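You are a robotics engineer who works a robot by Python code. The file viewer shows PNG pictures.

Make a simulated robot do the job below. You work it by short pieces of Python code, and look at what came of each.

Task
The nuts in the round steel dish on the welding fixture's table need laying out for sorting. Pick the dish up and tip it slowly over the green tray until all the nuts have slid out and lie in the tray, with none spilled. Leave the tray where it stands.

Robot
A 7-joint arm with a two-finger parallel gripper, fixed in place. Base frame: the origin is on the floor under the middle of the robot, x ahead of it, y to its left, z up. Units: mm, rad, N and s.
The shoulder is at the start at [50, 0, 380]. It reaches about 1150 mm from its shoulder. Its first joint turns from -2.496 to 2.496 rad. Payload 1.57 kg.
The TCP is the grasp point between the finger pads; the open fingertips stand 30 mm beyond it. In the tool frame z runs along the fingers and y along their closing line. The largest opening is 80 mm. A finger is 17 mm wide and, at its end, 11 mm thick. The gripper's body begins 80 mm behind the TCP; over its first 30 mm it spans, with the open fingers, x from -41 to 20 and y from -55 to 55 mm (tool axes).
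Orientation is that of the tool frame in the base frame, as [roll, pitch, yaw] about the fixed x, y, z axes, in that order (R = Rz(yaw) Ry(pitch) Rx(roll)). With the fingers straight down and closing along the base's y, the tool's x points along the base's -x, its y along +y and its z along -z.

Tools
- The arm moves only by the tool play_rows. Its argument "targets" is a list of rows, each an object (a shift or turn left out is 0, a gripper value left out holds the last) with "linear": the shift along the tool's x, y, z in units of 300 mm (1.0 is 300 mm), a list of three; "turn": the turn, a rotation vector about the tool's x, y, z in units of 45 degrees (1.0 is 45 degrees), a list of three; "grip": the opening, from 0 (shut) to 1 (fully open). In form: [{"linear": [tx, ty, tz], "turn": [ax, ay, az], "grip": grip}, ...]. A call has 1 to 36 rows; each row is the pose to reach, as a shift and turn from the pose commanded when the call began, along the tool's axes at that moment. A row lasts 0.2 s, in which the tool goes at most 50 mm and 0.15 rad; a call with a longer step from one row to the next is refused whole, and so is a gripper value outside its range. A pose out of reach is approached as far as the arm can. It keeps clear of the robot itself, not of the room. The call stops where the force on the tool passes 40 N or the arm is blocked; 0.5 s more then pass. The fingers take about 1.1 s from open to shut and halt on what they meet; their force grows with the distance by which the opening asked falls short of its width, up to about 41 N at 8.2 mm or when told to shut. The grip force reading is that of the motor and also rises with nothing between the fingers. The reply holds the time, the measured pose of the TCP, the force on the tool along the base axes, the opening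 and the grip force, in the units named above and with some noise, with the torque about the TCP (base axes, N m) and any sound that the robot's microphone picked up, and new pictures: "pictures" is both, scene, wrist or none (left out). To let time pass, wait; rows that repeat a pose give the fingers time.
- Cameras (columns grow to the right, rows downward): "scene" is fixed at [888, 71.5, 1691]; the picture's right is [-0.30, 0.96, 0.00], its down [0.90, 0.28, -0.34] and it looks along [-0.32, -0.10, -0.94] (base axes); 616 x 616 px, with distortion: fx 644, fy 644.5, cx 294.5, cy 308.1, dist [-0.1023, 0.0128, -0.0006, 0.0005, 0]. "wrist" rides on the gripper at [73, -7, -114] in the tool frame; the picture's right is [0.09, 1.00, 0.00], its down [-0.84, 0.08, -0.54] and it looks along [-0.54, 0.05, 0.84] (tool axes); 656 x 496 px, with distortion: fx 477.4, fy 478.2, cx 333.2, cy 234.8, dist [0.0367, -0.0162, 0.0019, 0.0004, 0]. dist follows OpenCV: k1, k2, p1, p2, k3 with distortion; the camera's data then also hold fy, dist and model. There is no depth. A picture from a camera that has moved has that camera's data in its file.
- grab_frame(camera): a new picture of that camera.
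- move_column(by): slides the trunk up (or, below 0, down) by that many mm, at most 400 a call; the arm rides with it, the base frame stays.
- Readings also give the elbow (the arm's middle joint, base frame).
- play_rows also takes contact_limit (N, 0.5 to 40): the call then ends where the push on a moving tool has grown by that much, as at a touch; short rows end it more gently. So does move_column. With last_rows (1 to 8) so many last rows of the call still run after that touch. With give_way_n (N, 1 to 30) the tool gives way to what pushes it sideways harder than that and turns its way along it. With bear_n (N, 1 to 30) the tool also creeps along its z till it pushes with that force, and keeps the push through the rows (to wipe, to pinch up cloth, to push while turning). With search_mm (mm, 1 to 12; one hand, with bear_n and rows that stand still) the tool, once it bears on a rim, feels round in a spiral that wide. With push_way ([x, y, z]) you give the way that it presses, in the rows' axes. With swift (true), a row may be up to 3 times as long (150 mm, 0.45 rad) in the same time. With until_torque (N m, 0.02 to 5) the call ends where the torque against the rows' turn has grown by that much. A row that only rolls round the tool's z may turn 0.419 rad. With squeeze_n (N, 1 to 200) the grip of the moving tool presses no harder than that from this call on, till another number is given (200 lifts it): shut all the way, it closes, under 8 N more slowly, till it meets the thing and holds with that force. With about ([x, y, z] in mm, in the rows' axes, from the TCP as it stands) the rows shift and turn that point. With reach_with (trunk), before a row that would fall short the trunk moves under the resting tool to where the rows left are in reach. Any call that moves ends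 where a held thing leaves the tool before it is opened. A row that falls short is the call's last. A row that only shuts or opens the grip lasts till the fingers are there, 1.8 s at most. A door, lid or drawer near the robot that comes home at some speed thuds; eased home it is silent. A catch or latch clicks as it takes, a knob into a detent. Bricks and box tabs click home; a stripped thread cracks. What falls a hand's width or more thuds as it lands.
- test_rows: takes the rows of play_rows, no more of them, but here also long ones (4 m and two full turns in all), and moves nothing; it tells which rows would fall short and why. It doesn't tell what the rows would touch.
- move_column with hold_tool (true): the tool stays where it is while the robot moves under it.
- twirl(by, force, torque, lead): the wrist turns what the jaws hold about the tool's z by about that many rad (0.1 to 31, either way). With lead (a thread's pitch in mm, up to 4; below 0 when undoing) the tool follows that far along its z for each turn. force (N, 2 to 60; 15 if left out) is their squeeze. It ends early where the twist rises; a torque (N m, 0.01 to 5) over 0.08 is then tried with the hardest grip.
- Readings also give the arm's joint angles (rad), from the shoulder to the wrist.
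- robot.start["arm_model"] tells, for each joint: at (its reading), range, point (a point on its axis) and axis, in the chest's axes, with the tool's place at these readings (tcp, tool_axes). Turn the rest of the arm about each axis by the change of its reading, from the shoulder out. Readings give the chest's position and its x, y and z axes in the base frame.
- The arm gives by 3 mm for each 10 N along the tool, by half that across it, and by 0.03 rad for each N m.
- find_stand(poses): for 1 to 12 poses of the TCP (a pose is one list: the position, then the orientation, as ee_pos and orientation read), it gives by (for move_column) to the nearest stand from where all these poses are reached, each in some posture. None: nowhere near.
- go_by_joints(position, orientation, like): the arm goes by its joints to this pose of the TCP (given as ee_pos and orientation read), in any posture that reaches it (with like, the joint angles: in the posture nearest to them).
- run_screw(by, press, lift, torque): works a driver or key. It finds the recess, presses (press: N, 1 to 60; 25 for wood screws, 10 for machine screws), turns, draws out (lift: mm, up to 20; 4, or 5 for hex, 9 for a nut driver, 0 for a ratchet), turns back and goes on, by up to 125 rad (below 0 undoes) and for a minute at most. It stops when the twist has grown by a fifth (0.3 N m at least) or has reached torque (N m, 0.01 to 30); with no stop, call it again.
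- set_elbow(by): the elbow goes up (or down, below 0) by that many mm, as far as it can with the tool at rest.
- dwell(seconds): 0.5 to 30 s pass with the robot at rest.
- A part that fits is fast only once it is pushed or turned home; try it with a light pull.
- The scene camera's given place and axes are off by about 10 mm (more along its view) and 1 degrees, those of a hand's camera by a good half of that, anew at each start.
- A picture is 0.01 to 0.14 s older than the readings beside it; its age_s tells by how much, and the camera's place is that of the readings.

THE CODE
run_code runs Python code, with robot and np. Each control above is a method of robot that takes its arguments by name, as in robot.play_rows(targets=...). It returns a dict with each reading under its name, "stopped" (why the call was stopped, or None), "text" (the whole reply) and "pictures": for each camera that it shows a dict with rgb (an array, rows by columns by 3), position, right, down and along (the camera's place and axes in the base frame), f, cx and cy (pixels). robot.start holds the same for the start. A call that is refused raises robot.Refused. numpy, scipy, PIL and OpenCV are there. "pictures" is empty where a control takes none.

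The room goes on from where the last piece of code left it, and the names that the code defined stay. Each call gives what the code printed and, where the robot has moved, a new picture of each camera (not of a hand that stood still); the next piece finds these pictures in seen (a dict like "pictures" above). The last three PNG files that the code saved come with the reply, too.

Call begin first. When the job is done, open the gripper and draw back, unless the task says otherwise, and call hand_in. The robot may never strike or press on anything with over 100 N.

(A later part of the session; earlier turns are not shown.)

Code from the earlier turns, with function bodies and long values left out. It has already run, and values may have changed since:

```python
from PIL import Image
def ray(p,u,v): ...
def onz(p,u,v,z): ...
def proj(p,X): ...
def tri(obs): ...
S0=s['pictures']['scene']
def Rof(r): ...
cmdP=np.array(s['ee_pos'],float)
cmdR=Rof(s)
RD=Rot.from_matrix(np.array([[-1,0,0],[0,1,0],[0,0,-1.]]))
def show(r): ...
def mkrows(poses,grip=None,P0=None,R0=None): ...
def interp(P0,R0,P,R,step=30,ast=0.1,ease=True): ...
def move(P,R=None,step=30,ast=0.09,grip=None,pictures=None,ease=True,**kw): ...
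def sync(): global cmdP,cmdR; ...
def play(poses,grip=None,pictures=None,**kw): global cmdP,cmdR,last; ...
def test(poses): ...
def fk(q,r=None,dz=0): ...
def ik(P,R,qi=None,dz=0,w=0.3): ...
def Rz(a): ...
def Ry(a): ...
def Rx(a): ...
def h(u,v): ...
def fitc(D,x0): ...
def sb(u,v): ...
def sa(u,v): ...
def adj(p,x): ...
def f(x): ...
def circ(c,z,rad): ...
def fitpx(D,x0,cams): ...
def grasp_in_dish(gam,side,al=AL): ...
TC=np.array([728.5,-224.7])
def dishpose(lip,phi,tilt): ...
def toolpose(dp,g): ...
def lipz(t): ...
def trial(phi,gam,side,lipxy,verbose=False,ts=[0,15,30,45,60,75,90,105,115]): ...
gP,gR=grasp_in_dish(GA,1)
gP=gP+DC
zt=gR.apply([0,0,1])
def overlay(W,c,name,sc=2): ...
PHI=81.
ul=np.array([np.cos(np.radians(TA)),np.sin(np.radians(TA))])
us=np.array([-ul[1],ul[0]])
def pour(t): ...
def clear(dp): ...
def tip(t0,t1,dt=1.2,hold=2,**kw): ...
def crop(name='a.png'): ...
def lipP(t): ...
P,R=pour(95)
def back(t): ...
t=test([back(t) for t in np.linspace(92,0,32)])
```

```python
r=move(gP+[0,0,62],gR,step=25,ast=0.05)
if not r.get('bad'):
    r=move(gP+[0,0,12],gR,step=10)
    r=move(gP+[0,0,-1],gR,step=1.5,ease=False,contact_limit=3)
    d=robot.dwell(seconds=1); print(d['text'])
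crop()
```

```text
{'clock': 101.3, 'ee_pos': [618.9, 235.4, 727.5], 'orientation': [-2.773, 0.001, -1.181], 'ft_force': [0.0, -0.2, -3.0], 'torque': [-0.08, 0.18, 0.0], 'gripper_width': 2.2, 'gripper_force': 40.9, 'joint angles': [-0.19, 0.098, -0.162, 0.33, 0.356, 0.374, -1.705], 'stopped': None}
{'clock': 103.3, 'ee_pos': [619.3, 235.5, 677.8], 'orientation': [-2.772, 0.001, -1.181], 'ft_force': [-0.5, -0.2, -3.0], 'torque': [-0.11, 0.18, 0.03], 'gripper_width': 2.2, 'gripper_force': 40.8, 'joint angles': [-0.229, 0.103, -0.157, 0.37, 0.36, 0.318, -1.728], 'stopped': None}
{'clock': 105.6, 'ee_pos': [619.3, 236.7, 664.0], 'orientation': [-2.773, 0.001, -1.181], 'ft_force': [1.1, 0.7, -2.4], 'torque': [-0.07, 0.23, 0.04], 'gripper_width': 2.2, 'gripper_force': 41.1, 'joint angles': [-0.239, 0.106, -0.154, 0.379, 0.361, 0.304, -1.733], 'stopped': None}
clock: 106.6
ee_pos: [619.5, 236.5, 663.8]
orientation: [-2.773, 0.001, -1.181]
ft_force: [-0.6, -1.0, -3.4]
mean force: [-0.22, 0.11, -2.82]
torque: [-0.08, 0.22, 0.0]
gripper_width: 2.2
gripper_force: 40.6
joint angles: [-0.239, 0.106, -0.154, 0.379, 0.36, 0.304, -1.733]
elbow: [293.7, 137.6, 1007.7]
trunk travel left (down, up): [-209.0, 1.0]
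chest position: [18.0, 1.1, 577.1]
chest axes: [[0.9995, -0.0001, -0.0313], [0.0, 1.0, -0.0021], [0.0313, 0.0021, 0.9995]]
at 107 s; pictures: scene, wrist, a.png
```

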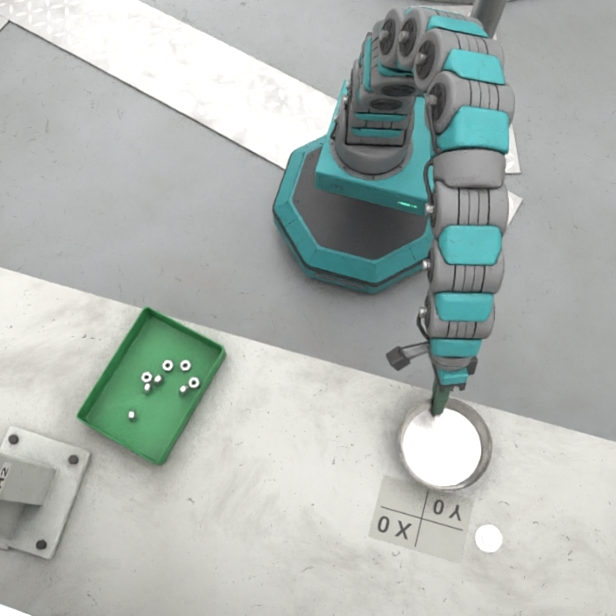

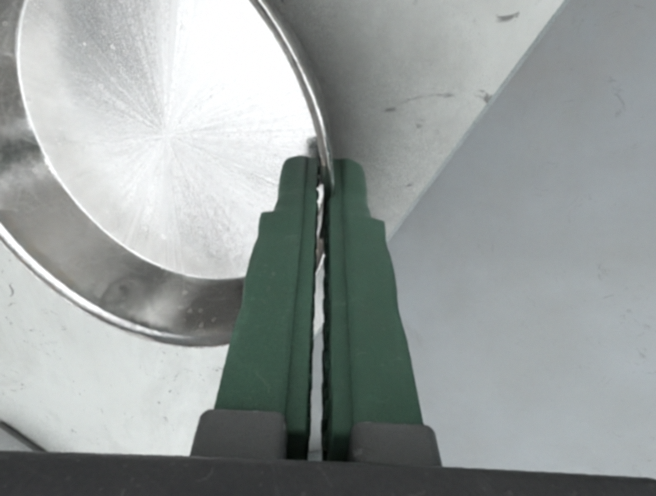

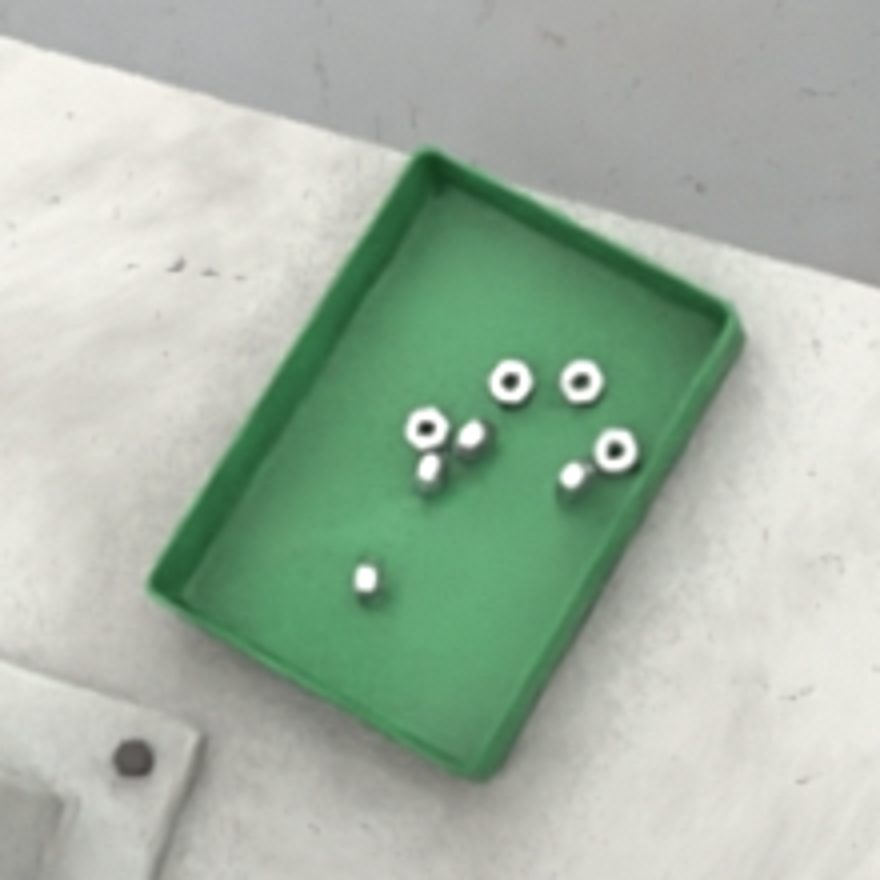

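```python
for i in range(4):
    r=move(cmdP+[0,0,-1],cmdR,step=1,ease=False,contact_limit=4)
    d=robot.dwell(seconds=0.8); print([l for l in d['text'].split('\n') if 'force' in l or 'torque' in l])
    if d['mean force'][2]>-0.8: break
```

```text
{'clock': 107.0, 'ee_pos': [619.4, 236.4, 663.7], 'orientation': [-2.77, 0.001, -1.177], 'ft_force': [0.7, 0.8, -1.6], 'torque': [-0.04, 0.07, 0.02], 'gripper_width': 2.2, 'gripper_force': 40.7, 'joint angles': [-0.239, 0.106, -0.154, 0.379, 0.361, 0.302, -1.735], 'stopped': None}
['ft_force: [0.7, 1.0, -1.1]', 'mean force: [0.68, 0.94, -0.35]', 'torque: [-0.02, 0.04, 0.02]', 'gripper_force: 41.3']
at 108 s; pictures: scene, wrist
```

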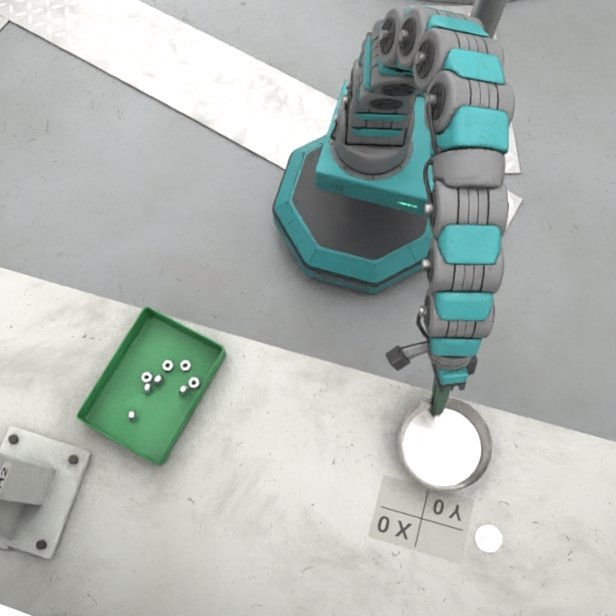

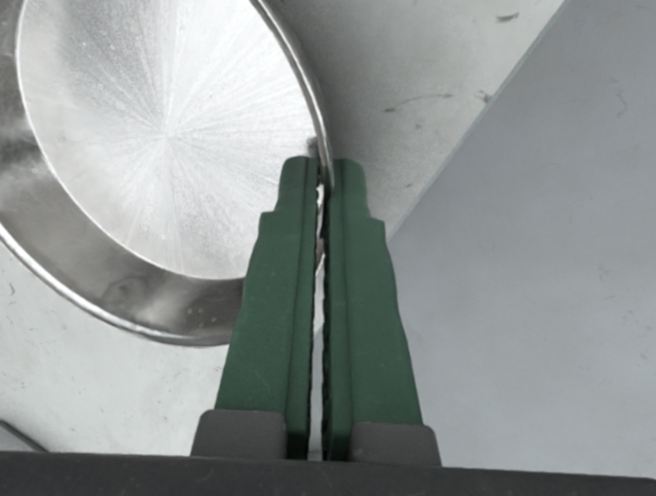

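```python
r=robot.play_rows(targets=[{'grip':g} for g in [0.08,0.14,0.2,0.25,0.25,0.25]]); last=r; show(r)
r=move(cmdP-45*zt,cmdR,step=8,contact_limit=5)
r=move(cmdP+[-25,-10,70],cmdR,step=20,pictures='both')
```

```text
{'clock': 109.6, 'ee_pos': [619.2, 233.5, 663.4], 'orientation': [-2.775, 0.004, -1.18], 'ft_force': [-0.1, 0.3, 0.0], 'torque': [0.05, 0.0, 0.01], 'gripper_width': 19.8, 'gripper_force': 0.2, 'joint angles': [-0.239, 0.108, -0.154, 0.379, 0.36, 0.304, -1.731], 'stopped': None}
{'clock': 112.1, 'ee_pos': [604.4, 228.3, 706.2], 'orientation': [-2.774, 0.004, -1.183], 'ft_force': [0.4, 0.2, 0.1], 'torque': [0.03, -0.01, -0.01], 'gripper_width': 19.8, 'gripper_force': 0.0, 'joint angles': [-0.229, 0.086, -0.15, 0.367, 0.346, 0.34, -1.721], 'stopped': None}
{'clock': 113.5, 'ee_pos': [579.2, 217.4, 774.9], 'orientation': [-2.774, 0.003, -1.182], 'ft_force': [0.4, -0.5, -0.6], 'torque': [-0.01, -0.01, 0.0], 'gripper_width': 19.8, 'gripper_force': 0.2, 'joint angles': [-0.208, 0.058, -0.141, 0.339, 0.321, 0.405, -1.7], 'stopped': None}
at 114 s; pictures: scene, wrist
```

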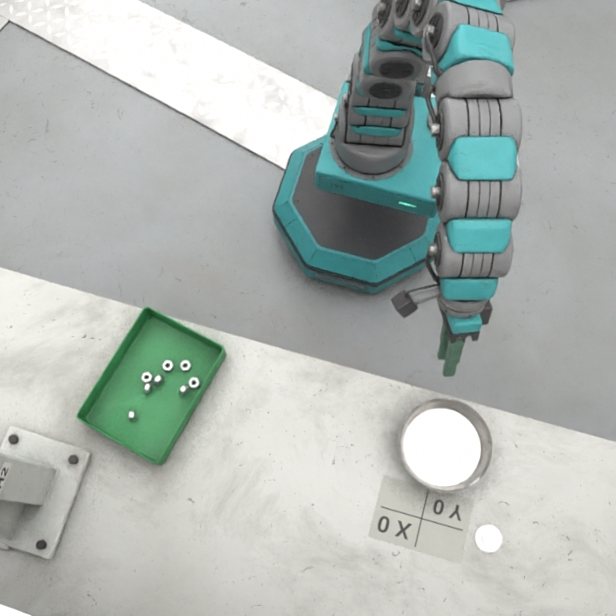

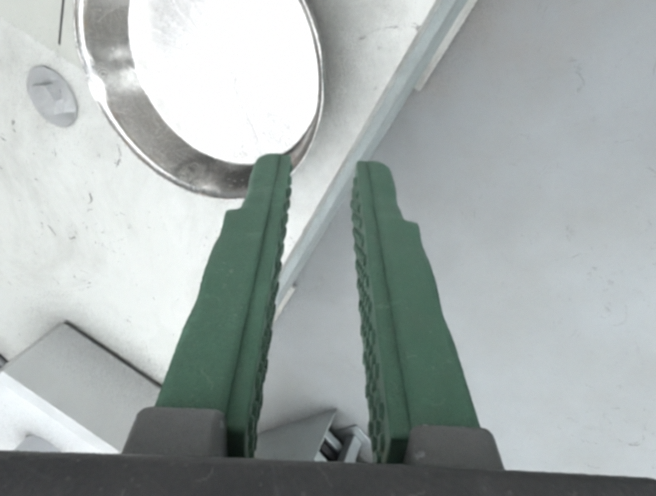

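```python
r=move([570,60,810],Rz(10)*Ry(-12)*RD,grip=1.0,ast=0.12)
r=move([600,-205,785],Rz(-15)*Ry(-5)*RD)
W=robot.grab_frame(camera='wrist')['pictures']['wrist']
Image.fromarray(W['rgb']).resize((1312,992),Image.BICUBIC).save('a.png')
r=move([530,10,830],Ry(-8)*RD,pictures='both')
Sf=r['pictures']['scene']['rgb']
Image.fromarray(np.hstack([S0['rgb'][260:],Sf[260:]])).save('b.png')
```

```text
{'clock': 118.9, 'ee_pos': [570.2, 62.6, 810.1], 'orientation': [-3.139, 0.214, -2.962], 'ft_force': [-0.1, -0.5, 0.8], 'torque': [0.01, 0.03, 0.01], 'gripper_width': 79.8, 'gripper_force': 0.1, 'joint angles': [0.258, 0.044, -0.209, 0.288, 0.489, 0.529, -0.257], 'stopped': None}
{'clock': 122.0, 'ee_pos': [601.1, -203.1, 784.9], 'orientation': [3.14, 0.087, 2.89], 'ft_force': [-0.1, 0.2, -0.3], 'torque': [-0.01, -0.01, 0.0], 'gripper_width': 79.8, 'gripper_force': 0.0, 'joint angles': [0.569, 0.157, -0.101, 0.188, 0.218, 0.597, -0.154], 'stopped': None}
{'clock': 124.7, 'ee_pos': [531.4, 11.9, 829.1], 'orientation': [-3.139, 0.142, -3.137], 'ft_force': [-1.0, -0.7, 0.5], 'torque': [0.01, -0.02, -0.05], 'gripper_width': 79.8, 'gripper_force': 0.1, 'joint angles': [0.34, 0.026, -0.192, 0.284, 0.435, 0.574, -0.173], 'stopped': None}
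at 125 s; pictures: scene, wrist, a.png, b.png
```

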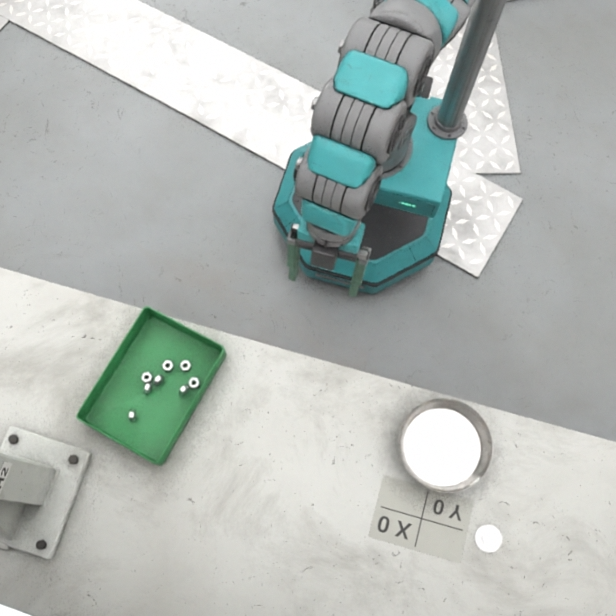

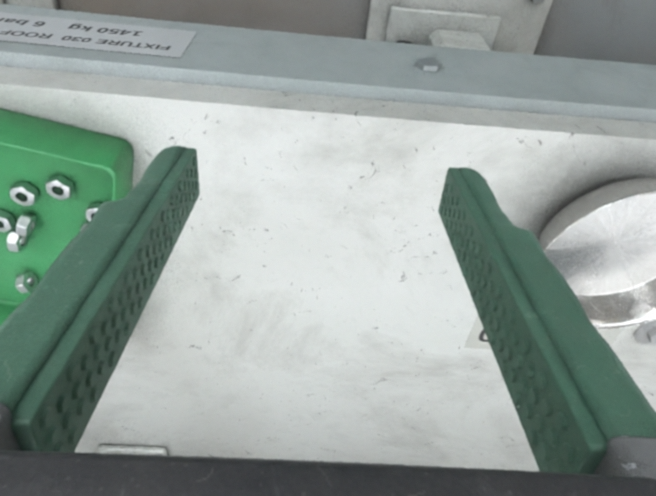

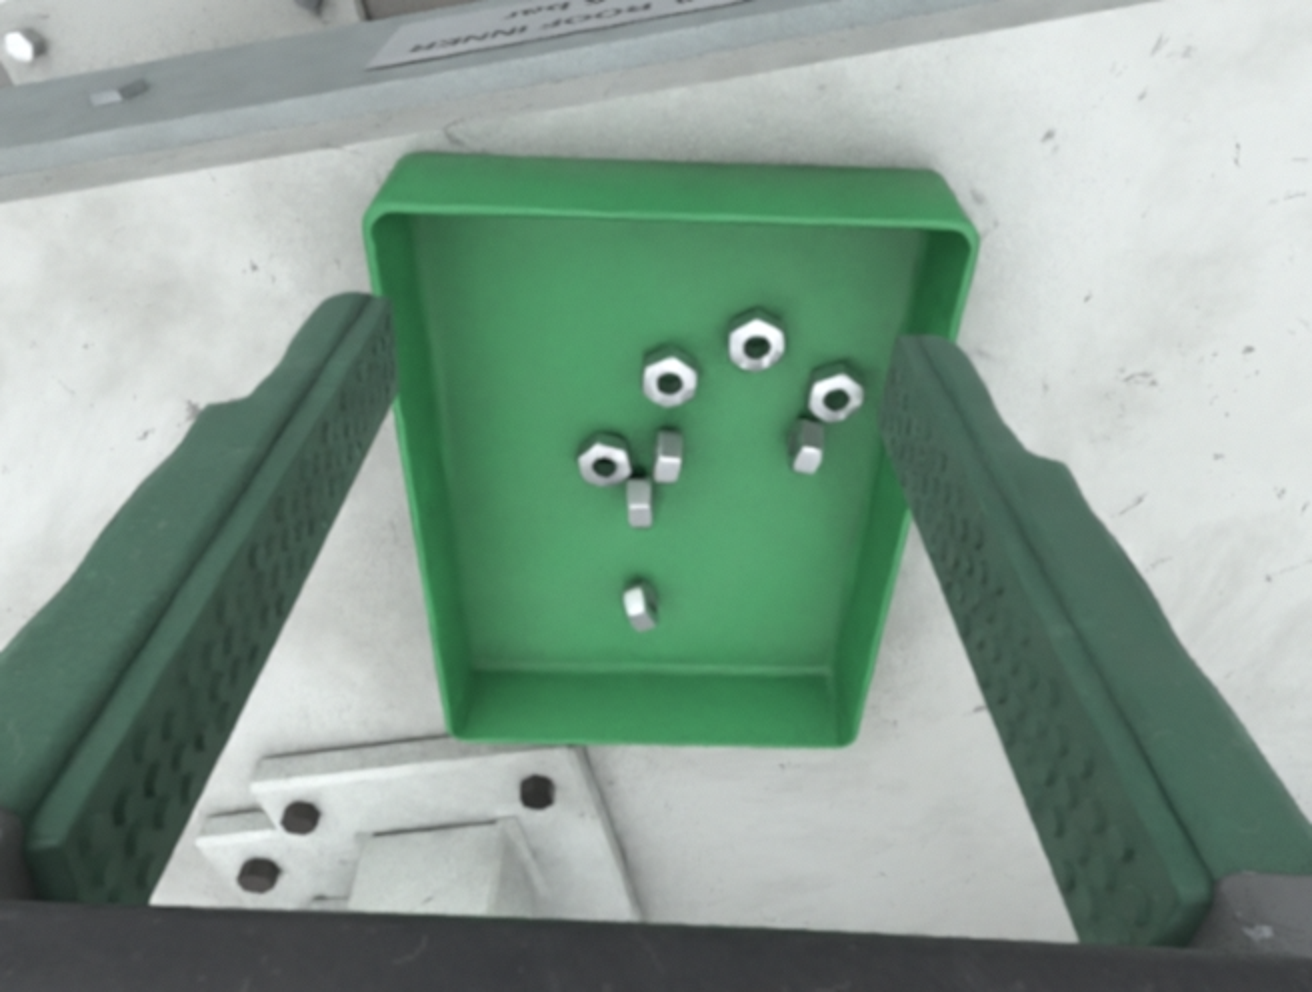

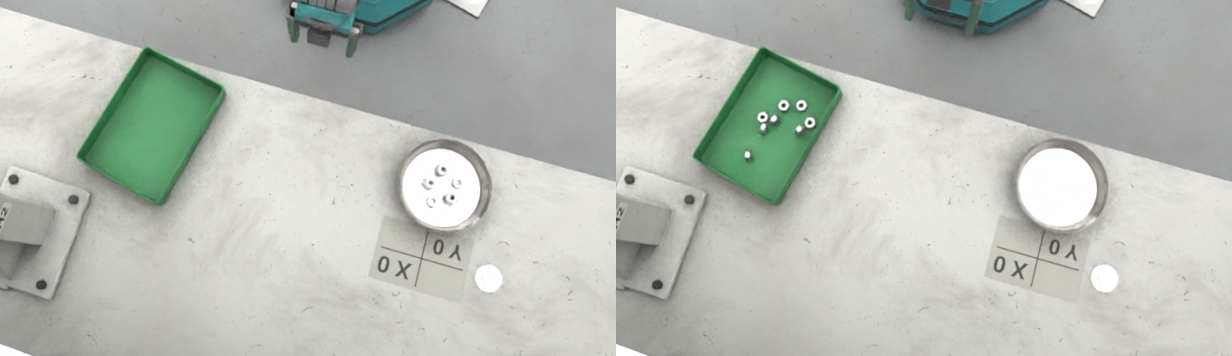

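Request:
hand_in()

```text
Handed in.
```

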